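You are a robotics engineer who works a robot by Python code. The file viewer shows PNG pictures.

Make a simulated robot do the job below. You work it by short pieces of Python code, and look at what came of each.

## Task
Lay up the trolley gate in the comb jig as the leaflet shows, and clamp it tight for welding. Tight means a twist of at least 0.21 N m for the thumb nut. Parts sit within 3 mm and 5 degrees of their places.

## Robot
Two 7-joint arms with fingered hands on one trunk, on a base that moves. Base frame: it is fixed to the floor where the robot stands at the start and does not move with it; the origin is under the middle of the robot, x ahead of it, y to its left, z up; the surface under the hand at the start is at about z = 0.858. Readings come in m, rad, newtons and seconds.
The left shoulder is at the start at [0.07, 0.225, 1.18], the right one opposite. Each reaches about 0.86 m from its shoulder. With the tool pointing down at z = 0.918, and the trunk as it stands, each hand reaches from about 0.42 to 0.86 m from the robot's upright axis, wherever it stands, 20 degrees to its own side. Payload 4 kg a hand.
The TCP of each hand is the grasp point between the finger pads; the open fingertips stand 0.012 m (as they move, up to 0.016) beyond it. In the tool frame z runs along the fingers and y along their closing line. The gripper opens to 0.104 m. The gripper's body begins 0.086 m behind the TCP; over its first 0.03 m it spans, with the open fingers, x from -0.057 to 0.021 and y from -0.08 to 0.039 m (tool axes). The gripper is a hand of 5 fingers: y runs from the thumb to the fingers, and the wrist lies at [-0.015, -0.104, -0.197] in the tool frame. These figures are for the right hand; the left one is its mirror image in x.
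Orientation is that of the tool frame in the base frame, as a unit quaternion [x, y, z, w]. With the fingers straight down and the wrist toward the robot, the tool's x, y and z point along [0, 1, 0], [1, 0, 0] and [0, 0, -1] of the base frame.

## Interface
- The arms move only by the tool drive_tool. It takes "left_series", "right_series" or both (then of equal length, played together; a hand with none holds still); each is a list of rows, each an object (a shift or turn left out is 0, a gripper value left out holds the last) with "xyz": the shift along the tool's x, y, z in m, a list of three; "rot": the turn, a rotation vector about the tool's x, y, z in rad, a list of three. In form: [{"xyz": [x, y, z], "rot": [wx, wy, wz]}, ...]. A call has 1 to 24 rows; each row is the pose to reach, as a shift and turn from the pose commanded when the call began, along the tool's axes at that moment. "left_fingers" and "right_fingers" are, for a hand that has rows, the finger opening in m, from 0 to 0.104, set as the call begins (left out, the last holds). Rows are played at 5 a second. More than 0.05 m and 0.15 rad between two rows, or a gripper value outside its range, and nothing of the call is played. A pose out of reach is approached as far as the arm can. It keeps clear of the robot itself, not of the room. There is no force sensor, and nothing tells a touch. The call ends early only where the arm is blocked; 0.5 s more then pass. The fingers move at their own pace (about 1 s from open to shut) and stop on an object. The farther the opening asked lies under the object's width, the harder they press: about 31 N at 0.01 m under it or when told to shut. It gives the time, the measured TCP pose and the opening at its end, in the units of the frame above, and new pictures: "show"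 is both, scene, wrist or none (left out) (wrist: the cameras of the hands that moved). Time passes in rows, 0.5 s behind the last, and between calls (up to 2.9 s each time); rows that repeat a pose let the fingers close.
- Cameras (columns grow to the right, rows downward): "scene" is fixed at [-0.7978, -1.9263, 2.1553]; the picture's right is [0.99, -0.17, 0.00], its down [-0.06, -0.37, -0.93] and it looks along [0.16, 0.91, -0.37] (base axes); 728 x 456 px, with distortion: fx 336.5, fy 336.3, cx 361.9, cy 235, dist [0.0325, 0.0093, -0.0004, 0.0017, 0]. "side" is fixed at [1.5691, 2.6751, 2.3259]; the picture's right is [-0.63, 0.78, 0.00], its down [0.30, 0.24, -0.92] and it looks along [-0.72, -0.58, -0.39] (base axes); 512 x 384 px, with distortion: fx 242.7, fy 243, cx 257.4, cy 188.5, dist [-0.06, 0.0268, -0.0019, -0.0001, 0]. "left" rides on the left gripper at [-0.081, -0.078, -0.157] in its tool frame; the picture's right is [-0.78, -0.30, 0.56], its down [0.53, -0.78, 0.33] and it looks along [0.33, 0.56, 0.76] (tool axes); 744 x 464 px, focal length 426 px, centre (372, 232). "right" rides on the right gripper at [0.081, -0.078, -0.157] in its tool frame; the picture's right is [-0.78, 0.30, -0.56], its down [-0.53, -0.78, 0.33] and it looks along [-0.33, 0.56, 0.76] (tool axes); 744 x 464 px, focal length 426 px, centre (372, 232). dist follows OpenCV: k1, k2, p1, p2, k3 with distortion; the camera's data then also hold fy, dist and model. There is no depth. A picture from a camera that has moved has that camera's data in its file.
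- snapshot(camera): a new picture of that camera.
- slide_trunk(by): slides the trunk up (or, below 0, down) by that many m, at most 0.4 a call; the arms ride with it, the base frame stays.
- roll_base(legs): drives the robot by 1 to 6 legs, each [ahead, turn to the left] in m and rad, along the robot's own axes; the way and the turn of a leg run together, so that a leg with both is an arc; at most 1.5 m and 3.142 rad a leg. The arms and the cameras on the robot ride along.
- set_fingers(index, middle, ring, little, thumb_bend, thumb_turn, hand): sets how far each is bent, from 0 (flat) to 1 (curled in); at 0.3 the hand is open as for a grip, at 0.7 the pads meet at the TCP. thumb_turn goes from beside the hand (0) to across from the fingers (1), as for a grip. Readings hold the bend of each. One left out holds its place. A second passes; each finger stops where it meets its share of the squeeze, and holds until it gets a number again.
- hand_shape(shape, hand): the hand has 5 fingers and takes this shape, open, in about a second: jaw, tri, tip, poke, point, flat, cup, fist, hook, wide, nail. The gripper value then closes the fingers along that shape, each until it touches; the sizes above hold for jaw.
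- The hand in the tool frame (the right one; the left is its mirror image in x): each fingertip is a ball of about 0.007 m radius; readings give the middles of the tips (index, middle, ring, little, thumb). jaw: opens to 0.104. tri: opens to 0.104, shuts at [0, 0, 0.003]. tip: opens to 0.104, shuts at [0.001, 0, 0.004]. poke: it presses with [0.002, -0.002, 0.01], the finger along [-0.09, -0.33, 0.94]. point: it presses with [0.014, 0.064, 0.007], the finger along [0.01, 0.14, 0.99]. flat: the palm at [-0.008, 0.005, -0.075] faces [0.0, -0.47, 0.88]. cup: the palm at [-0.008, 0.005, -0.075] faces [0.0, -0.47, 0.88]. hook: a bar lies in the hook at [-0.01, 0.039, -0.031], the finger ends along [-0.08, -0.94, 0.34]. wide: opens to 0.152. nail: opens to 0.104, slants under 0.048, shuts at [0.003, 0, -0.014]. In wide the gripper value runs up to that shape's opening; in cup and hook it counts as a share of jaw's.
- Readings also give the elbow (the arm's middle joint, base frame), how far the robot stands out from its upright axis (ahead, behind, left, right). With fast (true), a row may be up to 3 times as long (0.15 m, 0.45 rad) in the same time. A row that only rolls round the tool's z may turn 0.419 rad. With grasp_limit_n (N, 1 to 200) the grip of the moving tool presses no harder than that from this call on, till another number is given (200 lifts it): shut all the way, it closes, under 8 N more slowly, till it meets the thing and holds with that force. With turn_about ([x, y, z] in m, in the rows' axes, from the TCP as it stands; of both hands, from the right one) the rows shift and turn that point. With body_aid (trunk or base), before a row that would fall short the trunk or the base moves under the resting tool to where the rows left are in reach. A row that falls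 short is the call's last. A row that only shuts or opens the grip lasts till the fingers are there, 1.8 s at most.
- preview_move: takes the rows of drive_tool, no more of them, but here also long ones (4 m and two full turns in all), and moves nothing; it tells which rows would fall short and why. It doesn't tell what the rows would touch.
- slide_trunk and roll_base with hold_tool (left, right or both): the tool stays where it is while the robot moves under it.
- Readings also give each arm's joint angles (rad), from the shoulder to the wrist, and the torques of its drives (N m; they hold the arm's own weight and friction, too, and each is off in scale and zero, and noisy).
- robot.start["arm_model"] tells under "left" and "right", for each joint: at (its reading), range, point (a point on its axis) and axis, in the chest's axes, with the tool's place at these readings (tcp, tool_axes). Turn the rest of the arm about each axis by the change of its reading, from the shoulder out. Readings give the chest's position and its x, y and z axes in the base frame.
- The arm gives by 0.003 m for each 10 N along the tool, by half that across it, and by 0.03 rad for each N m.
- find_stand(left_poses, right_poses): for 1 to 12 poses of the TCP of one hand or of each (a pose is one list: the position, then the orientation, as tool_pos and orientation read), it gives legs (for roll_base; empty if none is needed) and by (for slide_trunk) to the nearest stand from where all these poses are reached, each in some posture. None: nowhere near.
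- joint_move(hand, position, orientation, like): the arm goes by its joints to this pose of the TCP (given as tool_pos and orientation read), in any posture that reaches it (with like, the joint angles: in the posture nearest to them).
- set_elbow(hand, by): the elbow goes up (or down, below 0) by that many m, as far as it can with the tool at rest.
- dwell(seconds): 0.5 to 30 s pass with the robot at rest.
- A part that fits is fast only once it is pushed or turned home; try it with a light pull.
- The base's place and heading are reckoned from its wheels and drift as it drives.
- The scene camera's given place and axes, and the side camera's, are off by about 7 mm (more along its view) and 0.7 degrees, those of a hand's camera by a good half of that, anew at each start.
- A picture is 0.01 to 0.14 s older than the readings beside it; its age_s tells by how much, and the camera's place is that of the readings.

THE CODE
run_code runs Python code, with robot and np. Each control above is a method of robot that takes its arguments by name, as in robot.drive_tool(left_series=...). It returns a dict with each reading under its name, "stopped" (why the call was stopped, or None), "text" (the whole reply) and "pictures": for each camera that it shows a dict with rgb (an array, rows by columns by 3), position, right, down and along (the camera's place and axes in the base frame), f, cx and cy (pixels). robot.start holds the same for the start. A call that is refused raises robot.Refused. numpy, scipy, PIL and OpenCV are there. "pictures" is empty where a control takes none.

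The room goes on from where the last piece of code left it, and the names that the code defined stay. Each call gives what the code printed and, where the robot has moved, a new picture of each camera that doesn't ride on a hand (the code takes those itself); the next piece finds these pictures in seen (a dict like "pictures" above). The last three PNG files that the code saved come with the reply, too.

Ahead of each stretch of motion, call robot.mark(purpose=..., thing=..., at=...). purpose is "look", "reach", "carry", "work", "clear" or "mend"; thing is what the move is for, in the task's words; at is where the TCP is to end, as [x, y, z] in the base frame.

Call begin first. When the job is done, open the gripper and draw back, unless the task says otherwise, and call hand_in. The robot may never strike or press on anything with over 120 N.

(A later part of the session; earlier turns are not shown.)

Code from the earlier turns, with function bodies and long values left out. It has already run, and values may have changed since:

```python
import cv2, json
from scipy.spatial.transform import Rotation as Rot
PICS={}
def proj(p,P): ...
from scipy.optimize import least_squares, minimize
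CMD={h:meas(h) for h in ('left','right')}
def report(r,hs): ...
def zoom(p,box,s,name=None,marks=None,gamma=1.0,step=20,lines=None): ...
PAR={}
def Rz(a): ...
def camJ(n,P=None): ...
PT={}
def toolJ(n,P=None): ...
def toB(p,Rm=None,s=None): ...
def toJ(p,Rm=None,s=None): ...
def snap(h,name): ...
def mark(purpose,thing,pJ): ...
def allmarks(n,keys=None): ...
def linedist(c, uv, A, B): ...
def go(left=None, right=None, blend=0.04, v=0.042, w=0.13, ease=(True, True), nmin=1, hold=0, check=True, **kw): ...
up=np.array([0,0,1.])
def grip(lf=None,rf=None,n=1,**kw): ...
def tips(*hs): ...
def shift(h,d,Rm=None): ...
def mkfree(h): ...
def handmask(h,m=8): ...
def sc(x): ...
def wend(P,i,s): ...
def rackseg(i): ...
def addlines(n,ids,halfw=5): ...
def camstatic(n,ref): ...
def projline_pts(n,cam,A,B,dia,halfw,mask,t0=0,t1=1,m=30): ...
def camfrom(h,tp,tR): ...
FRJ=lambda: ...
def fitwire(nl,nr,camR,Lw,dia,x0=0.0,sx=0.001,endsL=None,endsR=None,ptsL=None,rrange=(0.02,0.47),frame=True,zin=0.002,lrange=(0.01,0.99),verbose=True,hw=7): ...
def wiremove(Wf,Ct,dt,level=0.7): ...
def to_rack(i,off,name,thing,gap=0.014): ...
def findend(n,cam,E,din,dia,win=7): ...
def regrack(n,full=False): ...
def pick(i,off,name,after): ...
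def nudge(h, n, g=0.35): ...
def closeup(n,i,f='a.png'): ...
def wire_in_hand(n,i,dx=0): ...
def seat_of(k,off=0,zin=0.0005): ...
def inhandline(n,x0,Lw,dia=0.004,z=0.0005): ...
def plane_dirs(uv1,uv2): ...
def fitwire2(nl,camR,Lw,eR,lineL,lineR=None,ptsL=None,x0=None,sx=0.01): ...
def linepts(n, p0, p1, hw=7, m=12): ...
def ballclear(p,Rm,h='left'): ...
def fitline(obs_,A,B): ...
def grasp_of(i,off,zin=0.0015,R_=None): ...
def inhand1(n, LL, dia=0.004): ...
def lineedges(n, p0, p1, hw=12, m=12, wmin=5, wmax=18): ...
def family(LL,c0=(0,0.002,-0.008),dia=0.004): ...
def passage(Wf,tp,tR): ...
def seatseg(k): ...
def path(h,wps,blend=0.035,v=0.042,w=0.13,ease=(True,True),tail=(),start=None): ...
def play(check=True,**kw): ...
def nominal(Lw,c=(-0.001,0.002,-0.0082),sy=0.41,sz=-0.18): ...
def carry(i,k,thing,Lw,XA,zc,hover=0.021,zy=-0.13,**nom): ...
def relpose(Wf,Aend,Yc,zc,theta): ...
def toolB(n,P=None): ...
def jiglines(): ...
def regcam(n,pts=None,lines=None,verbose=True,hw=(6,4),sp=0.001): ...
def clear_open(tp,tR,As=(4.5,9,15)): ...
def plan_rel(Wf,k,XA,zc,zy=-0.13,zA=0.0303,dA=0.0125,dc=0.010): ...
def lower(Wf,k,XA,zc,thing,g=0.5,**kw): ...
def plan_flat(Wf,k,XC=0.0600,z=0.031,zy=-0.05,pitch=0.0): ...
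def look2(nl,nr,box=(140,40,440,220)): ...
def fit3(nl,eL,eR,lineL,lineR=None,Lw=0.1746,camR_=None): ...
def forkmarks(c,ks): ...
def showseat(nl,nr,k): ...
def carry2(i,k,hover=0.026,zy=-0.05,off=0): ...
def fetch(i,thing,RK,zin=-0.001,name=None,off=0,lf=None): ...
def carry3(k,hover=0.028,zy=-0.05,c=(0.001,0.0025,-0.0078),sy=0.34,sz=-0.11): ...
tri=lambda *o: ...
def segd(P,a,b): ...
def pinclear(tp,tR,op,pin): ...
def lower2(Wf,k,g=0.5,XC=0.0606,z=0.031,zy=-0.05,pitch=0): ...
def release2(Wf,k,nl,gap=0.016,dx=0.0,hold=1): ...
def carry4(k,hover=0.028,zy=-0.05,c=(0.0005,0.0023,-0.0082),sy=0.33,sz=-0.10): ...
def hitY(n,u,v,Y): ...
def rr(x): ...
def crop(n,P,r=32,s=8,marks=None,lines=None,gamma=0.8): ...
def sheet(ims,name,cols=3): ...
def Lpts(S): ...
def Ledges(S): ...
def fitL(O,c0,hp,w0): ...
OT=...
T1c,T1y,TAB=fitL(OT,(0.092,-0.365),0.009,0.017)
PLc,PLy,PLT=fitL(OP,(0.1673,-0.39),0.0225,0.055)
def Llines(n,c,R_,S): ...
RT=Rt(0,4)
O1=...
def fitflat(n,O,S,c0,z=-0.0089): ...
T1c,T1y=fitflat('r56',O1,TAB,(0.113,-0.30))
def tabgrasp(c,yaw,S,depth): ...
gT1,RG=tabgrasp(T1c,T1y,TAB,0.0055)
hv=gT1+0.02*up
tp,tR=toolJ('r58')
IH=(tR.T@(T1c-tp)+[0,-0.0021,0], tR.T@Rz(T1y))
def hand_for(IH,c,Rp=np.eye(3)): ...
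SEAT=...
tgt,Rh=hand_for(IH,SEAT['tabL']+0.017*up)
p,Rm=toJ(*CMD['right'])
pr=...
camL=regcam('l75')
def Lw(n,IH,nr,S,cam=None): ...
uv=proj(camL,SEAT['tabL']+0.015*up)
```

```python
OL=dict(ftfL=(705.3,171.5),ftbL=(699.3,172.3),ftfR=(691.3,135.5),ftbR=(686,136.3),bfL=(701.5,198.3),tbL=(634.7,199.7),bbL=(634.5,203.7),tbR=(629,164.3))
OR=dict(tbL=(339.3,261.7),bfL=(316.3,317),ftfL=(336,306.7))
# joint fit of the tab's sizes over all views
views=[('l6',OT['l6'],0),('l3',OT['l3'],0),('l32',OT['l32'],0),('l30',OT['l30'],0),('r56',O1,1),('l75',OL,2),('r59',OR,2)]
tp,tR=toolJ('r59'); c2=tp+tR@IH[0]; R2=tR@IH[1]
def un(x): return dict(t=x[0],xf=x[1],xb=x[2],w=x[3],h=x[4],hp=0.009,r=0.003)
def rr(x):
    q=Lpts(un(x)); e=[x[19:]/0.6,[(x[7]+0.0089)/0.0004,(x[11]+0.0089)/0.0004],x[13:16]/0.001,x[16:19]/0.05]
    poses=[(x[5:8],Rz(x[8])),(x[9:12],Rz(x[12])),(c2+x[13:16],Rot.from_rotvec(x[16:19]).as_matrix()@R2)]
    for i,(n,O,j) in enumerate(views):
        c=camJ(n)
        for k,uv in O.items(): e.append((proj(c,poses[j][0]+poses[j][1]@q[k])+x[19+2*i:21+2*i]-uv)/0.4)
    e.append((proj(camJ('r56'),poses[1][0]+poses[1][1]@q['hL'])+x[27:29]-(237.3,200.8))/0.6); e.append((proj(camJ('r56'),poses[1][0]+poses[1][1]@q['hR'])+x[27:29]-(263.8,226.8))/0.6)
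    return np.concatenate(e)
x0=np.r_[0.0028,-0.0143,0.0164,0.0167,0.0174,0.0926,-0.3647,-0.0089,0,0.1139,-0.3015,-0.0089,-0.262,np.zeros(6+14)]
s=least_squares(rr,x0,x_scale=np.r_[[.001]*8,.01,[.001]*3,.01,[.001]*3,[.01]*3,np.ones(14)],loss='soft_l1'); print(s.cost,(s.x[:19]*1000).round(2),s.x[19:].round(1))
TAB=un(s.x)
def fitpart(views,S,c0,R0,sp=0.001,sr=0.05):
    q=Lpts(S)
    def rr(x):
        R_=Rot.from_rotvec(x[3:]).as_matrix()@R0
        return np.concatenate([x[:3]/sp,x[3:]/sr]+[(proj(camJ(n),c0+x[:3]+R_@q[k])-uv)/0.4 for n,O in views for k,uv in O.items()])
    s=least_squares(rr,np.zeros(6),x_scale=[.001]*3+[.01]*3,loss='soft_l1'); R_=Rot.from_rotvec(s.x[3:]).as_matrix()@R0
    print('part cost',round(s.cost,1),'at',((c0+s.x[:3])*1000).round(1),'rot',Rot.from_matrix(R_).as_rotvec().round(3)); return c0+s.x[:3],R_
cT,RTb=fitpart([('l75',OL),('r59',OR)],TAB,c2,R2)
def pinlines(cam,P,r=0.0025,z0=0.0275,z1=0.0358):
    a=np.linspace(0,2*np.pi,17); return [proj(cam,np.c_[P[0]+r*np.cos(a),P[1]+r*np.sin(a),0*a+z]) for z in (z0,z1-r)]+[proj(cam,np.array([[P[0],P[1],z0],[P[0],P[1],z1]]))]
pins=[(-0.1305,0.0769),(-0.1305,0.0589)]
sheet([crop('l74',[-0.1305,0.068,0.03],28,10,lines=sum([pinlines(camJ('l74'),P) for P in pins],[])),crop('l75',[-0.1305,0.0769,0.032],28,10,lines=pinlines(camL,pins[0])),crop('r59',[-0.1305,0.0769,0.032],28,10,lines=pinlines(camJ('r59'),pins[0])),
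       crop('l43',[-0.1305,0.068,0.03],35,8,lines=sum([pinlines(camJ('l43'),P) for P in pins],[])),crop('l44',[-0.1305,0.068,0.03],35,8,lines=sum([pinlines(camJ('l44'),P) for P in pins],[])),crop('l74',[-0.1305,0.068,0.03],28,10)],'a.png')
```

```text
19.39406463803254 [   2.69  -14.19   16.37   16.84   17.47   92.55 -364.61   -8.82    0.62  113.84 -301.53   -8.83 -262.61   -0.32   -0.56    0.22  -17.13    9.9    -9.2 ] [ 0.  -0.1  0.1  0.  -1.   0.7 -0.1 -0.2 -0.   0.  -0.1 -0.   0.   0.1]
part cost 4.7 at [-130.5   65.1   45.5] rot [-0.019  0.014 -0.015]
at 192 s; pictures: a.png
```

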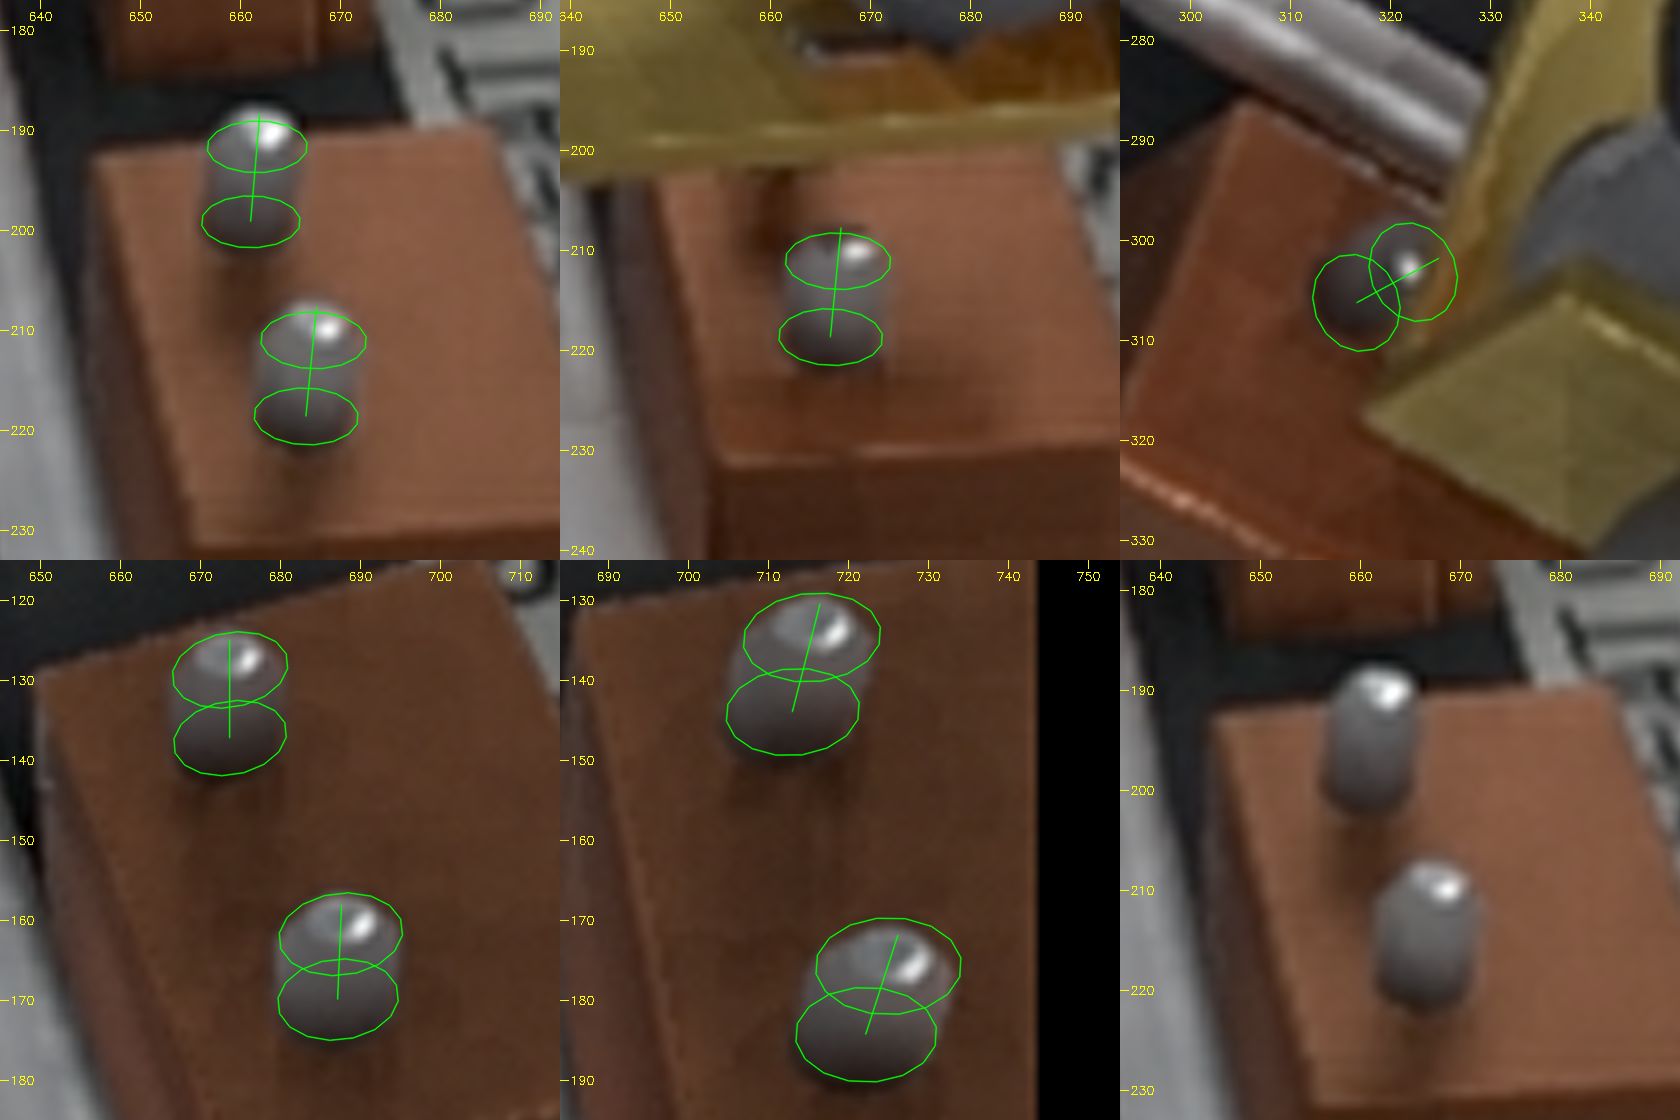

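```python
def edgepts(n,cam,A,B,hw=2.5,m=10):
    im=np.asarray(PICS[n]['rgb']).astype(np.float32); out=[]; a=proj(cam,A); b=proj(cam,B); d=(b-a)/np.linalg.norm(b-a); nn=np.array([-d[1],d[0]])
    s=np.arange(-hw-1,hw+1.01,0.2)
    for t in np.linspace(0,1,m):
        c=a+(b-a)*t; P_=(c+s[:,None,None]*nn+np.array([-1,0,1])[None,:,None]*d).astype(np.float32)
        pr=cv2.remap(im,P_[...,0],P_[...,1],cv2.INTER_CUBIC,borderMode=cv2.BORDER_REPLICATE).mean(1)
        yb=(pr[:,0]+pr[:,1])/2-pr[:,2]; f=np.c_[pr*0.5,yb*1.5,(pr[:,1]-pr[:,0])*1.5]
        g=np.linalg.norm(f[10:]-f[:-10],axis=1); ss=s[5:-5]; i=np.argmax(g*np.exp(-(ss/(hw*1.3))**2))
        if g[i]<10 or i in(0,len(g)-1): continue
        w=np.maximum(g-0.7*g[i],0)*(np.abs(ss-ss[i])<1.5); out.append(c+nn*(w@ss)/w.sum())
    return np.array(out).reshape(-1,2)
def edgefit(views,S,c0,R0,sp=0.001,sr=0.02,hws=(3.5,2.2,1.8)):
    q=Lpts(S); x=np.zeros(6)
    pose=lambda x:(c0+x[:3],Rot.from_rotvec(x[3:]).as_matrix()@R0)
    for hw in hws:
        c,R_=pose(x); F=[]
        for n,E in views:
            cam=camJ(n)
            for a,b,f0,f1 in E:
                A,B=c+R_@q[a],c+R_@q[b]; uv=edgepts(n,cam,A+(B-A)*f0,A+(B-A)*f1,hw)
                if len(uv)>2: F.append((cam,a,b,uv))
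        def rr(x):
            c,R_=pose(x); return np.concatenate([x[:3]/sp,x[3:]/sr]+[linedist(cam,uv,c+R_@q[a],c+R_@q[b])/0.35*np.sqrt(2.5/len(uv)) for cam,a,b,uv in F])
        s=least_squares(rr,x,x_scale=[.001]*3+[.01]*3,loss='soft_l1',f_scale=0.6); x=s.x
    c,R_=pose(x); print('edge cost',round(s.cost,1),'at',(c*1000).round(1),'rot',Rot.from_matrix(R_).as_rotvec().round(3),[(a+b,np.median(linedist(cam,uv,c+R_@q[a],c+R_@q[b])).round(1).item()) for cam,a,b,uv in F])
    return c,R_
ETL=[('bbL','bfL',.08,.92),('tbL','tbR',.12,.88),('tbR','inR',.08,.42),('ftfL','ftfR',.15,.9),('bfL','ftfL',.15,.85),('ftbR','ftbL',.08,.3),('ftfR','ftbR',.3,.7)]
ETR=[('bfL','ftfL',.1,.8),('bfL','bfR',.05,.3),('tbL','inL',.06,.5),('tbL','tbR',.04,.16),('ftbL','ftbR',.1,.6)]
cT,RTb=edgefit([('l75',ETL),('r59',ETR)],TAB,cT,RTb)
def partmove(h,n,c,Rp,ct,Rt_=np.eye(3),g=0.5):
    tp,tR=toolJ(n); dR=Rt_@Rp.T; tnew=ct+dR@(tp-c); p,Rm=toJ(*CMD[h]); print('cmd-meas',((p-tp)*1000).round(1),'move',((tnew-tp)*1000).round(1))
    return tnew+(p-tp)*(1-g),dR@Rm
tp,tR=toolJ('r59'); IH=(tR.T@(cT-tp),tR.T@RTb)
tgt,Rh=partmove('right','r59',cT,RTb,np.array([-0.1305,0.0680,0.0385]),g=0.4)
mark('carry','tab',tgt)
go(right=[(tgt,Rh)],nmin=2,check=False)
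def seepart(nl,nr,S,IH,EL,ER,P,r=55,s=9):
    snap('right',nr); snap('left',nl); cl=regcam(nl,verbose=False); regcam(nr,verbose=False)
    tp,tR=toolJ(nr); c,R_=edgefit([(nl,EL),(nr,ER)],S,tp+tR@IH[0],tR@IH[1])
    zoom(PICS[nr],(250,220,470,420),4,'a.png',gamma=0.8,step=10,lines=Llines(nr,c,R_,S))
    uv=proj(cl,P); zoom(PICS[nl],(uv[0]-r,uv[1]-r,uv[0]+r,uv[1]+r),s,'b.png',gamma=0.8,step=10,lines=Llines(nl,c,R_,S)[:8])
    return c,R_
cT,RTb=seepart('l76','r60',TAB,IH,ETL,ETR,SEAT['tabL']+0.012*up)
```

```text
edge cost 5.9 at [-130.6   64.9   45.4] rot [-0.023  0.022 -0.018] [('bbLbfL', 0.1), ('tbLtbR', -0.3), ('tbRinR', 0.1), ('ftfLftfR', -0.1), ('bfLftfL', -0.0), ('ftbRftbL', -0.3), ('ftfRftbR', 0.0), ('bfLftfL', 0.1), ('bfLbfR', 0.4), ('tbLinL', -0.0), ('tbLtbR', -0.2), ('ftbLftbR', -0.3)]
cmd-meas [-0.3  2.1 -0.8] move [-0.2  2.6 -7.1]
right t 192.6 pos [0.5225 0.1758 0.9184] err mm [ 0.2 -0.8 -0.7] rot err [ 0.001  0.002 -0.001] gap 0.0 q [0.572, 0.239, -1.433, 2.039, -0.131, -1.773, 1.436] stopped None
edge cost 7.5 at [-130.5   68.    38. ] rot [-0.003 -0.001  0.003] [('bbLbfL', 0.2), ('tbLtbR', -0.2), ('tbRinR', 0.1), ('ftfLftfR', -0.1), ('bfLftfL', -0.0), ('ftbRftbL', -0.4), ('ftfRftbR', 0.1), ('bfLftfL', 0.1), ('bfLbfR', 0.4), ('tbLinL', 0.1), ('tbLtbR', -0.3), ('ftbLftbR', -0.2)]
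at 193 s; pictures: scene, side, a.png, b.png
```

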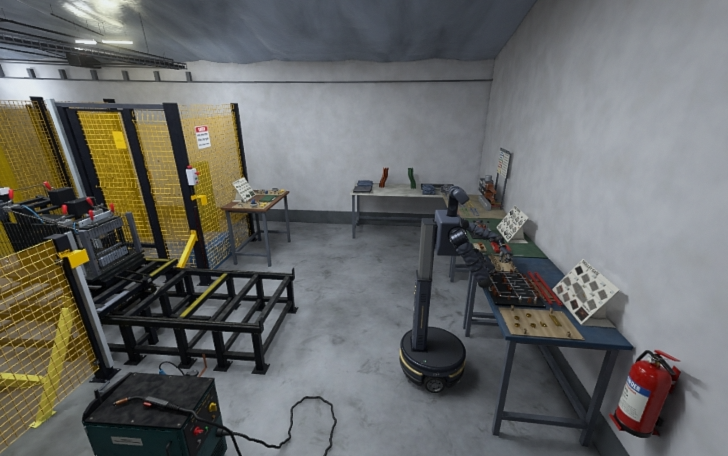

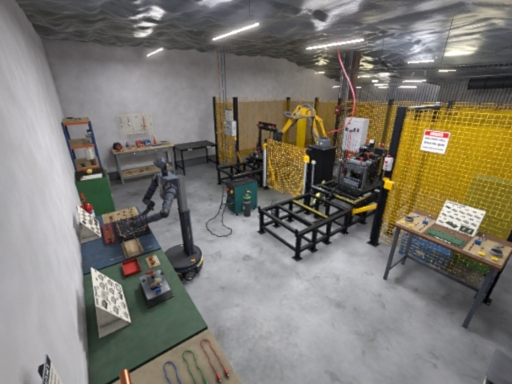

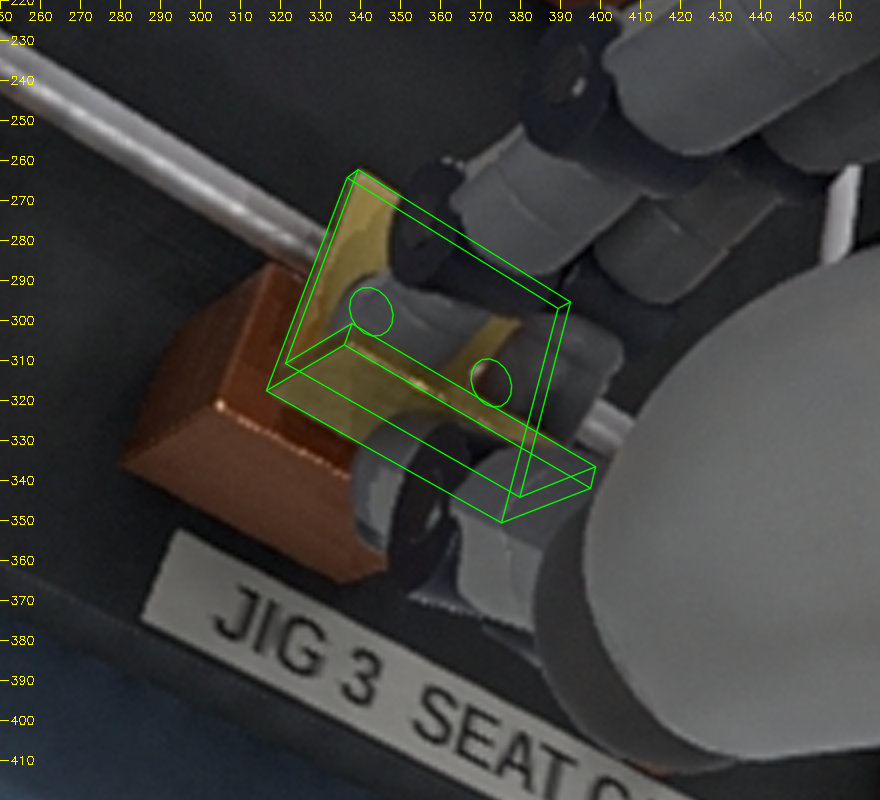

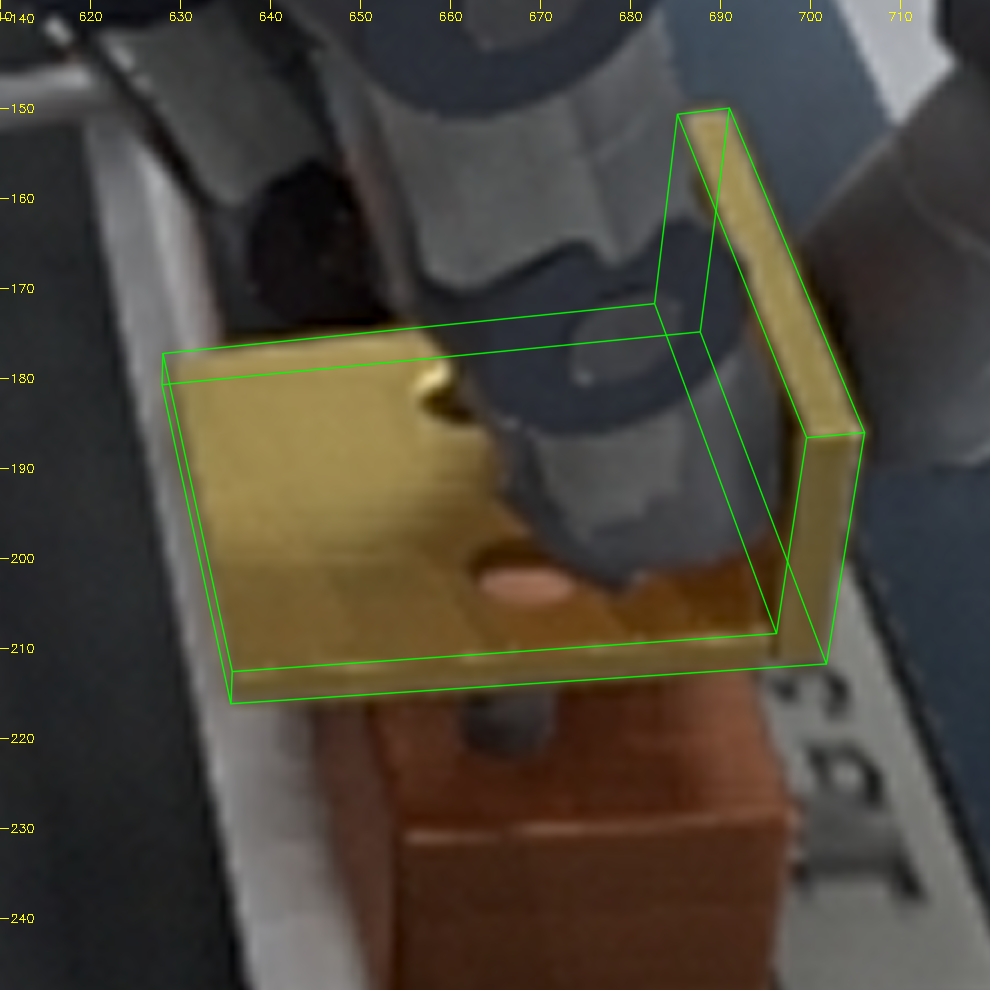

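```python
import inspect
print(TAB,PLT,SEAT,IH,ETL,ETR)
print(toJ(*CMD['right']),toJ(*CMD['left']))
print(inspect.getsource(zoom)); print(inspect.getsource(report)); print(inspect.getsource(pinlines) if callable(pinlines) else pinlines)
cT,RTb=seepart('l77','r61',TAB,IH,ETL,ETR,np.array([-0.1305,0.0679,0.04]))
from PIL import Image
Image.fromarray(PICS['l77']['rgb']).resize((1488,928),Image.LANCZOS).save('c.png')
```

```text
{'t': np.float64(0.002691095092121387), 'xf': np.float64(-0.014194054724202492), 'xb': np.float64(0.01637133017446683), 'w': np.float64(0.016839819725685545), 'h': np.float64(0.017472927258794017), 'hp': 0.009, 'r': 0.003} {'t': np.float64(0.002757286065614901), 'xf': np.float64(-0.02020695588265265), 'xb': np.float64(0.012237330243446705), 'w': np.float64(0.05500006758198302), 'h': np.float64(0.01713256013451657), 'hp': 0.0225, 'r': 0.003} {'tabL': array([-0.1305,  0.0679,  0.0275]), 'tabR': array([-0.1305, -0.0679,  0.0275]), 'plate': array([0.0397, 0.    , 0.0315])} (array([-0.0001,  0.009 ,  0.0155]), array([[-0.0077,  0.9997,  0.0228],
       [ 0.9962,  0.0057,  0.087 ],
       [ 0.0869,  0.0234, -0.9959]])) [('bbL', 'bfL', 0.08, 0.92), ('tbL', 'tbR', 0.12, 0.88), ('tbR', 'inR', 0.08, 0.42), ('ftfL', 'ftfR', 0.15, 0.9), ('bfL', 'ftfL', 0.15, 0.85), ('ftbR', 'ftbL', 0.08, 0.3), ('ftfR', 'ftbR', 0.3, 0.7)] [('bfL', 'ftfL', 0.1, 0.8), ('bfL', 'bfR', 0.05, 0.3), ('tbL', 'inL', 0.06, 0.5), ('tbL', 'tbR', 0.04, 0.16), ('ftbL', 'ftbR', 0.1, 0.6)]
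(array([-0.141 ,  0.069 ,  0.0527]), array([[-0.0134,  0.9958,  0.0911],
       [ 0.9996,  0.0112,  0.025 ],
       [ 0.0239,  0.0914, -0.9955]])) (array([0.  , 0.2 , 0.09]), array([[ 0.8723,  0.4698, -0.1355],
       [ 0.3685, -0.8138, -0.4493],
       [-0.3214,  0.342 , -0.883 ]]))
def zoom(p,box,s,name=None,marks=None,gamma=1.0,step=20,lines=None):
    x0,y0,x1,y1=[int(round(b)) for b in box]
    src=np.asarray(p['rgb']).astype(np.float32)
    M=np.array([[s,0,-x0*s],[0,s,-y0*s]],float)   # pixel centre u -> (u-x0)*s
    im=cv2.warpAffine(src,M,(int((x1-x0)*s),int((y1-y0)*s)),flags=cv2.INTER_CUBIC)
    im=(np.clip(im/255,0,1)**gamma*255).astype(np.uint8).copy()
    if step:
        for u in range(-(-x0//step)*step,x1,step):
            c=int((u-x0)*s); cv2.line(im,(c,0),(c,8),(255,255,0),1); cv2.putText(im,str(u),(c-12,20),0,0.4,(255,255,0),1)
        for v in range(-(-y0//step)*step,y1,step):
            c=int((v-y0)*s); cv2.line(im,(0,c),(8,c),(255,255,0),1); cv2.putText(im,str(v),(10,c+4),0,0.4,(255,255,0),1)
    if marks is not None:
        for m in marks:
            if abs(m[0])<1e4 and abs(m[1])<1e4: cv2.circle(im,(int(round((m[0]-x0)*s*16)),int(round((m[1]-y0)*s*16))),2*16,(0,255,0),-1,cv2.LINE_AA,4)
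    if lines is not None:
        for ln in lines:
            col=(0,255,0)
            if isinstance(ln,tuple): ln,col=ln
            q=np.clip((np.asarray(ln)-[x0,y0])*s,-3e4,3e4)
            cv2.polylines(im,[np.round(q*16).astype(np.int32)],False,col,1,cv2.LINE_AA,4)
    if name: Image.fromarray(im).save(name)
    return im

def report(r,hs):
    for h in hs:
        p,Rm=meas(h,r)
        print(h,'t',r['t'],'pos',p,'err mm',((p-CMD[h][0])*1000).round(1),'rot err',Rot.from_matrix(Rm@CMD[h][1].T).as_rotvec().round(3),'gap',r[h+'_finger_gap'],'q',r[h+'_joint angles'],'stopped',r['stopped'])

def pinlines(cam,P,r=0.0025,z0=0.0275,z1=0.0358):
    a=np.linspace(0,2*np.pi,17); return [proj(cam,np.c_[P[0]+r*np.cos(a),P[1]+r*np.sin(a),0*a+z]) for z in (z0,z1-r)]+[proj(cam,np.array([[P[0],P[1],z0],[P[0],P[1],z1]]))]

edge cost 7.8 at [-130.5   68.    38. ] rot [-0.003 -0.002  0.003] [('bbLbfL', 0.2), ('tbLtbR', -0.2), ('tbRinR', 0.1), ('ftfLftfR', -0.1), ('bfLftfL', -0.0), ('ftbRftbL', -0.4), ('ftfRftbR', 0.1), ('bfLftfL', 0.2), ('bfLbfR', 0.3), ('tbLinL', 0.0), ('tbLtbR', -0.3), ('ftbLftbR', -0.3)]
at 193 s; pictures: a.png, b.png, c.png
```

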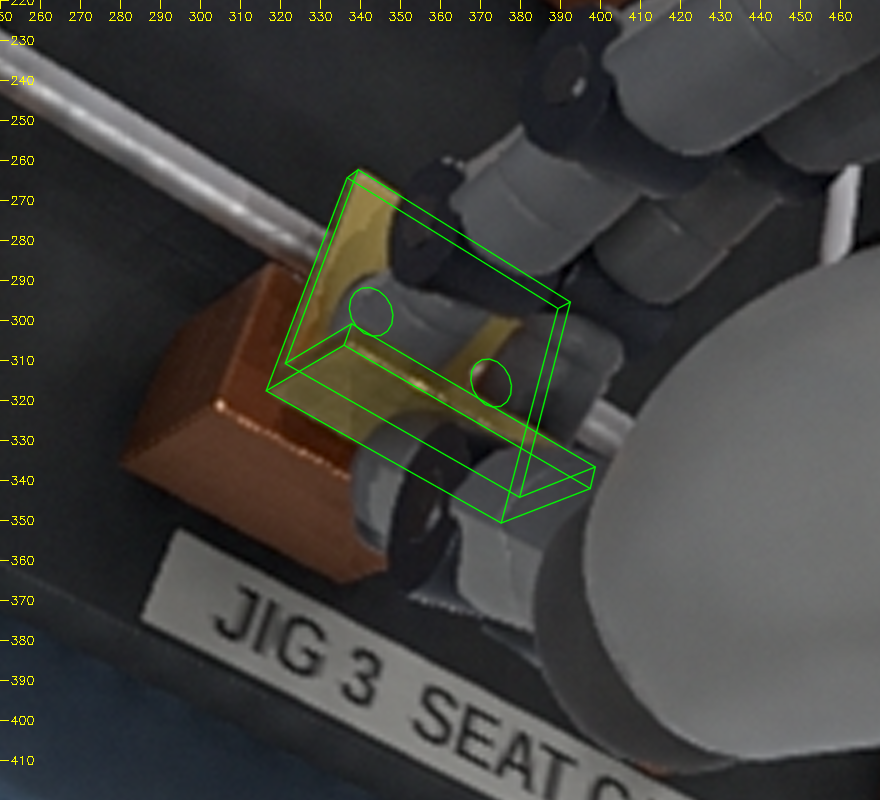

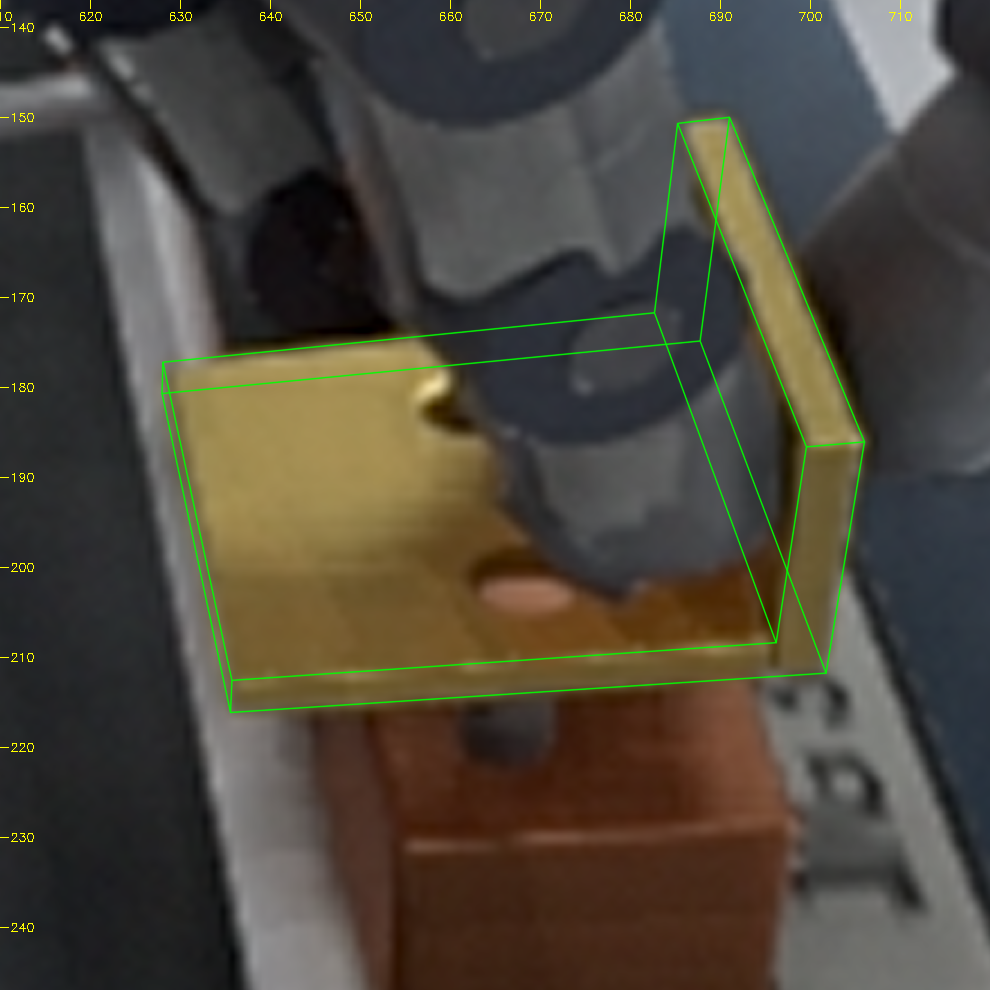

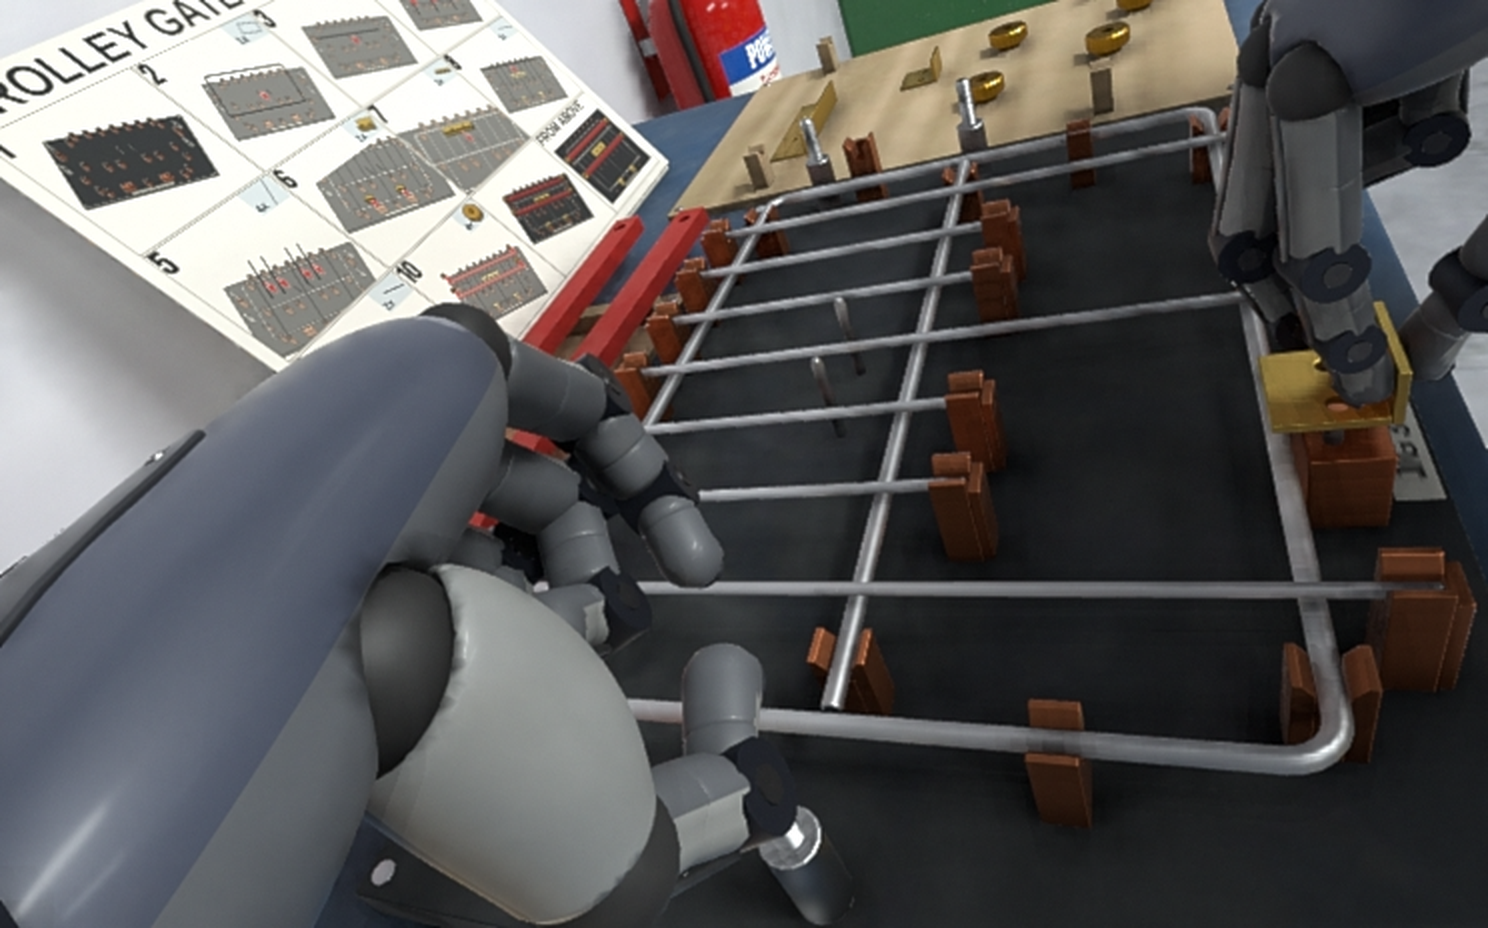

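```python
p,Rm=shift('right',[0,0,-0.007]); mark('carry','tab',p)
go(right=[(p,Rm)],v=0.003,nmin=3)
cT,RTb=seepart('l78','r62',TAB,IH,ETL,ETR,np.array([-0.1305,0.0679,0.035]))
```

```text
right t 193.7 pos [0.5227 0.1754 0.9101] err mm [ 0.4 -1.2 -2. ] rot err [ 0.001  0.002 -0.001] gap 0.0 q [0.562, 0.239, -1.438, 2.021, -0.141, -1.754, 1.445] stopped None
edge cost 13.1 at [-130.4   69.2   30.4] rot [ 0.023 -0.017  0.006] [('bbLbfL', 0.1), ('tbLtbR', -0.3), ('tbRinR', 0.2), ('ftfLftfR', 0.0), ('bfLftfL', -0.3), ('ftbRftbL', -0.3), ('ftfRftbR', -0.0), ('bfLftfL', 0.1), ('bfLbfR', 0.8), ('tbLinL', 0.1), ('tbLtbR', -0.3), ('ftbLftbR', -0.3)]
at 194 s; pictures: scene, side, a.png, b.png
```

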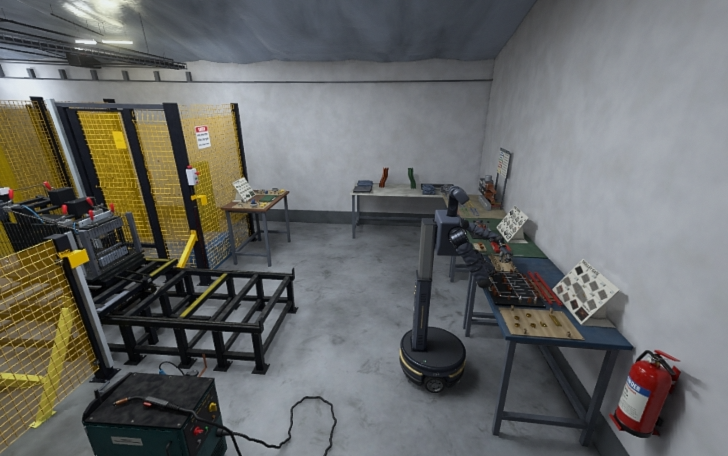

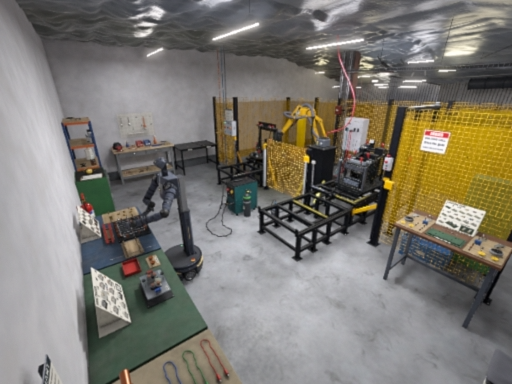

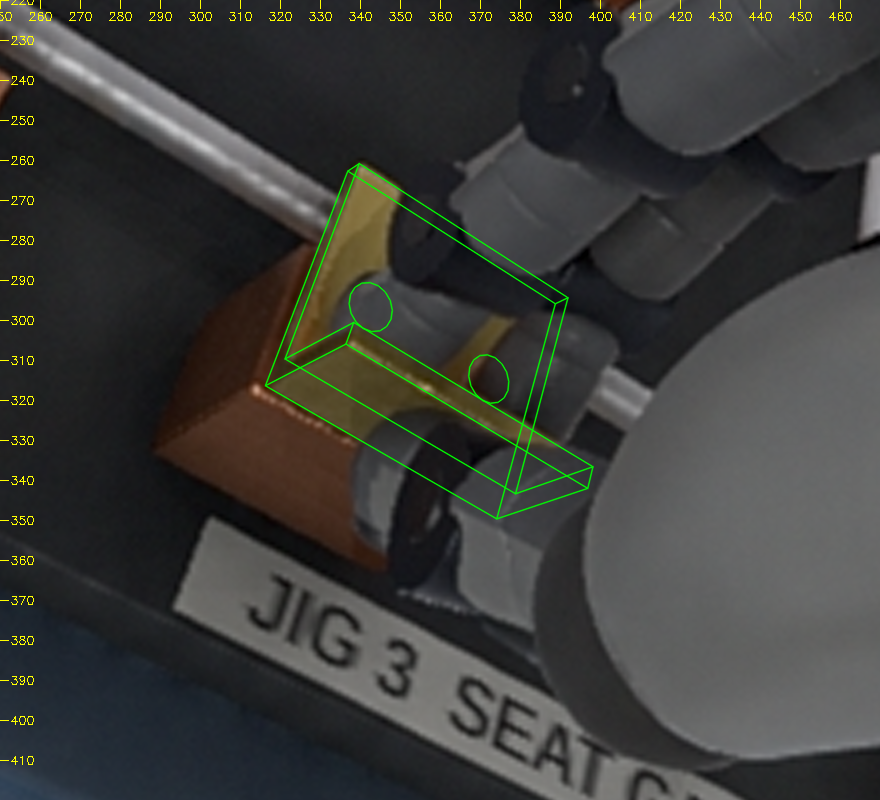

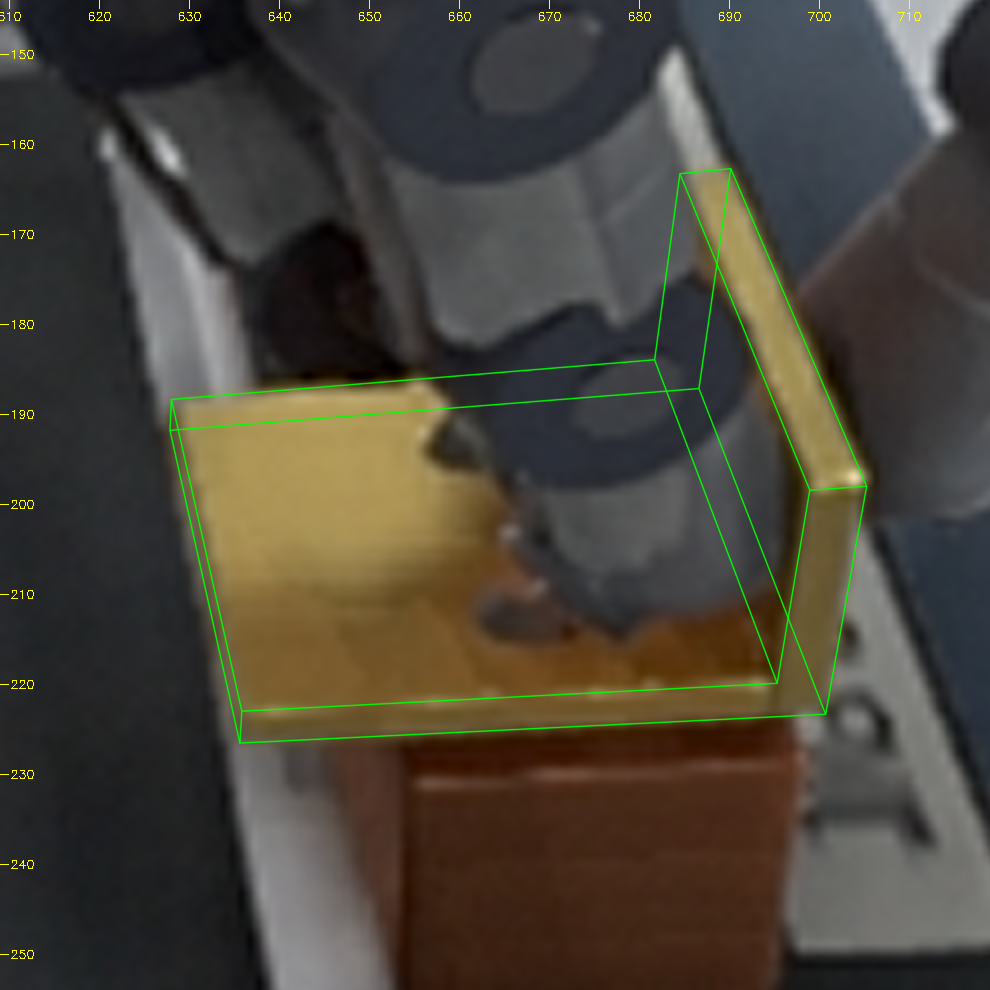

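```python
p0,Rm=toJ(*CMD['right'])
p=p0+[0,0,0.035]; mark('clear','tab',p)
rows=[toB(p0+[0,0,0.0005],Rm)]*2+[toB(p0+[0,0,z],Rm) for z in (0.003,0.010,0.022,0.035)]
play(right=rows,rf=0.010)
snap('left','l79'); snap('right','r63'); cl=regcam('l79'); regcam('r63')
EL2=[('bbL','bfL',.08,.92),('tbL','tbR',.12,.88),('tbR','inR',.08,.9),('ftfL','ftfR',.15,.9),('bfL','ftfL',.15,.85),('ftbR','ftbL',.08,.9)]
c,R_=edgefit([('l79',EL2)],TAB,SEAT['tabL'],np.eye(3))
uv=proj(cl,SEAT['tabL']); zoom(PICS['l79'],(uv[0]-55,uv[1]-65,uv[0]+55,uv[1]+45),9,'b.png',gamma=0.8,step=10,lines=Llines('l79',SEAT['tabL'],np.eye(3),TAB))
uv=proj(camJ('r63'),SEAT['tabL']); zoom(PICS['r63'],(uv[0]-110,uv[1]-100,uv[0]+110,uv[1]+100),4,'a.png',gamma=0.8,step=10,lines=Llines('r63',SEAT['tabL'],np.eye(3),TAB))
c2=np.array([0.0713,-0.443,-0.0089])
uv=proj(cl,c2); zoom(PICS['l79'],(uv[0]-100,uv[1]-35,uv[0]+130,uv[1]+65),5,'c.png',gamma=0.9,step=10,lines=Llines('l79',c2,np.eye(3),TAB)+Llines('l79',PLc,Rz(PLy),PLT))
```

```text
right t 196.2 pos [0.5231 0.1766 0.9474] err mm [0.8 0.  0.3] rot err [ 0.001  0.002 -0.001] gap 0.0116 q [0.6, 0.218, -1.405, 2.091, -0.099, -1.847, 1.41] stopped None
l79 corr [-1.  -0.4 -0.   1.5 -1.6 -0.2] lines [(15, -0.2), (13, -0.2), (24, -1.2), (11, -0.2), (25, 0.4), (25, -0.6), (25, -0.3), (13, -0.1), (25, -0.5), (25, -0.6), (15, -0.5), (5, 0.1)] pts []
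r63 corr [-0.5  0.3  0.  -0.7  0.2  0.7] lines [(9, -0.1), (15, -0.1), (24, -0.3), (9, 0.4), (6, -0.3), (25, -0.0), (25, -0.6), (25, 0.2)] pts []
edge cost 14.9 at [-129.8   70.6   29.6] rot [ 0.034 -0.017 -0.004] [('bbLbfL', -1.1), ('tbLtbR', -0.3), ('tbRinR', 0.0), ('ftfLftfR', 0.3), ('bfLftfL', 0.2), ('ftbRftbL', 0.2)]
at 196 s; pictures: scene, side, b.png, a.png, c.png
```

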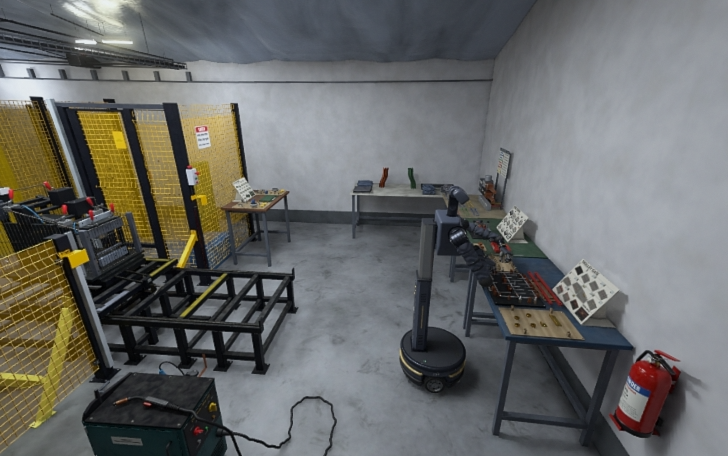

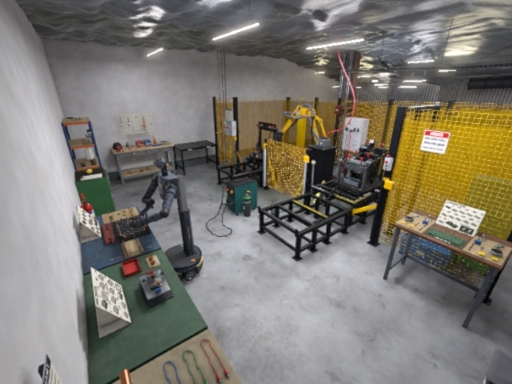

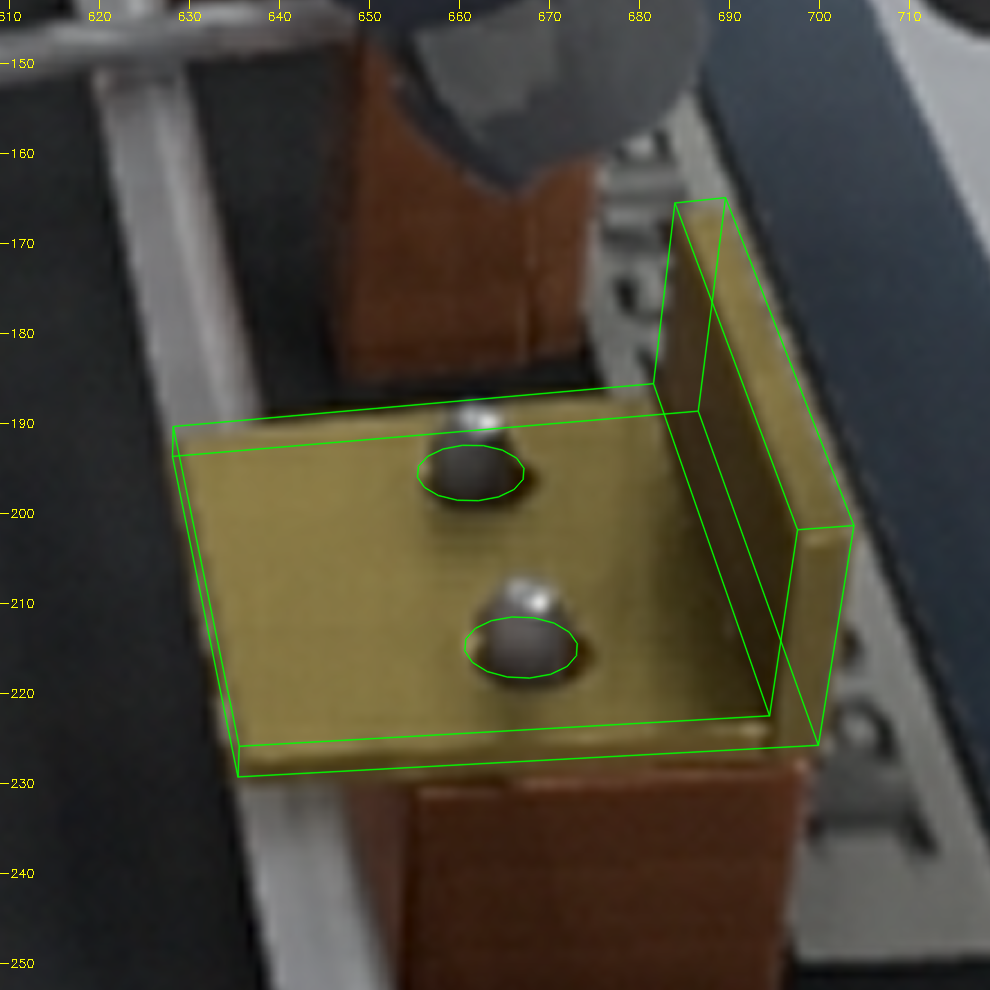

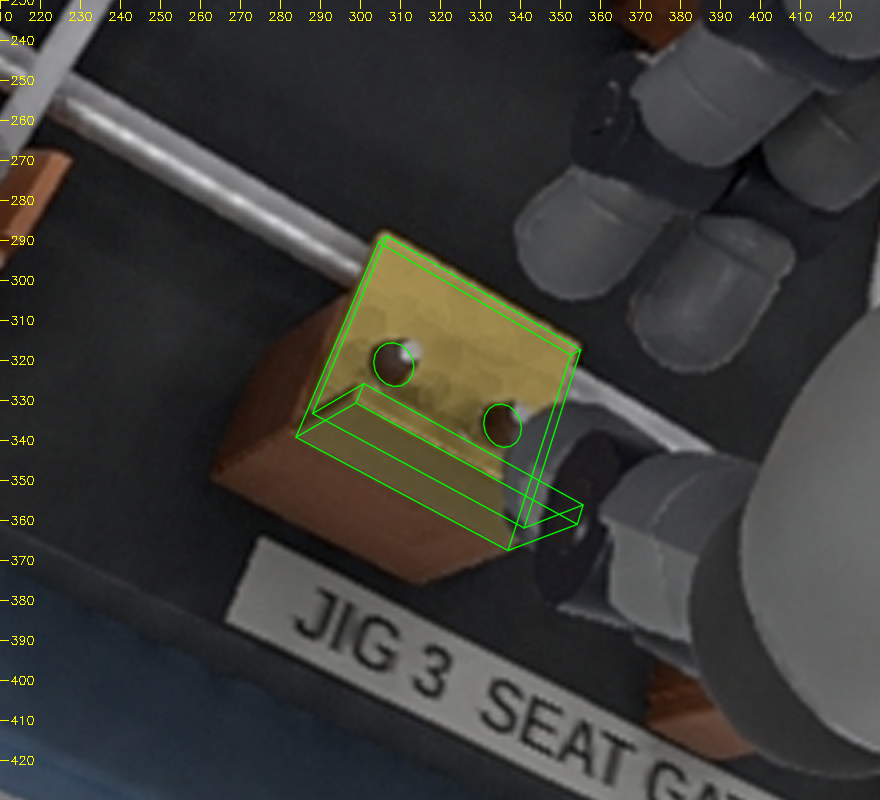

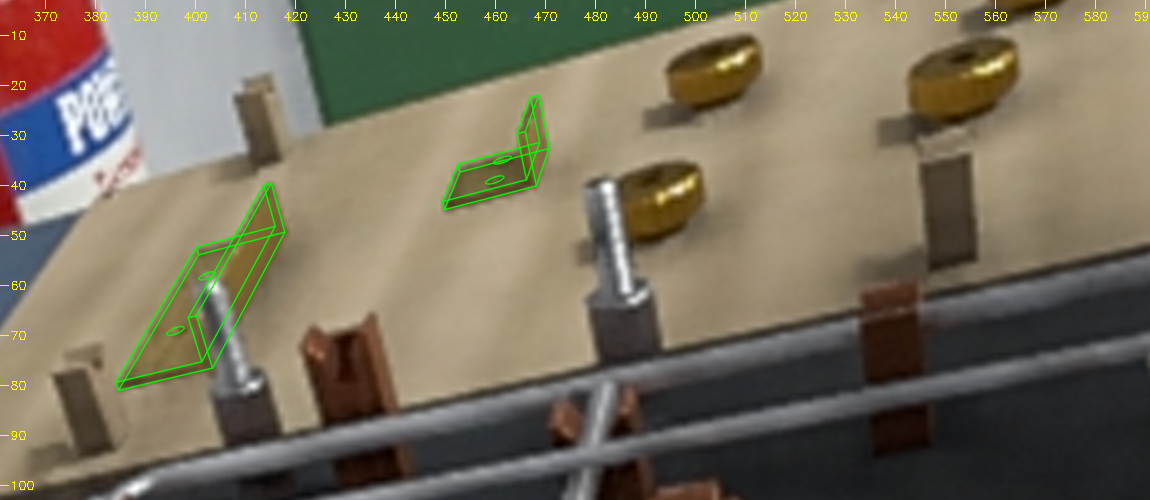

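```python
c2=np.array([0.0713,-0.443,-0.0089])
g,RG=tabgrasp(c2,0.0,TAB,0.0055); print(g)
p0,Rm=toJ(*CMD['right'])
mark('reach','tab',g)
go(right=[(np.array([-0.13,0.04,0.105]),RG),(np.array([0.035,-0.37,0.095]),RG),(g+[0,0,0.05],RG),(g+[0,0,0.018],RG)],blend=0.04,rf=0.016)
snap('right','r64'); snap('left','l80')
uv=proj(camJ('r64'),c2); zoom(PICS['r64'],(uv[0]-90,uv[1]-80,uv[0]+110,uv[1]+100),5,'a.png',gamma=0.8,step=10,lines=Llines('r64',c2,np.eye(3),TAB))
Image.fromarray(PICS['r64']['rgb']).save('b.png')
```

```text
[ 0.0585 -0.443   0.0064]
right t 199.9 pos [ 0.5822 -0.3714  0.8909] err mm [-0.7 -1.8  0. ] rot err [ 0.002  0.002 -0.004] gap 0.0141 q [0.639, 1.196, -1.052, 1.415, 0.998, -0.485, 0.447] stopped None
at 200 s; pictures: scene, side, a.png, b.png
```

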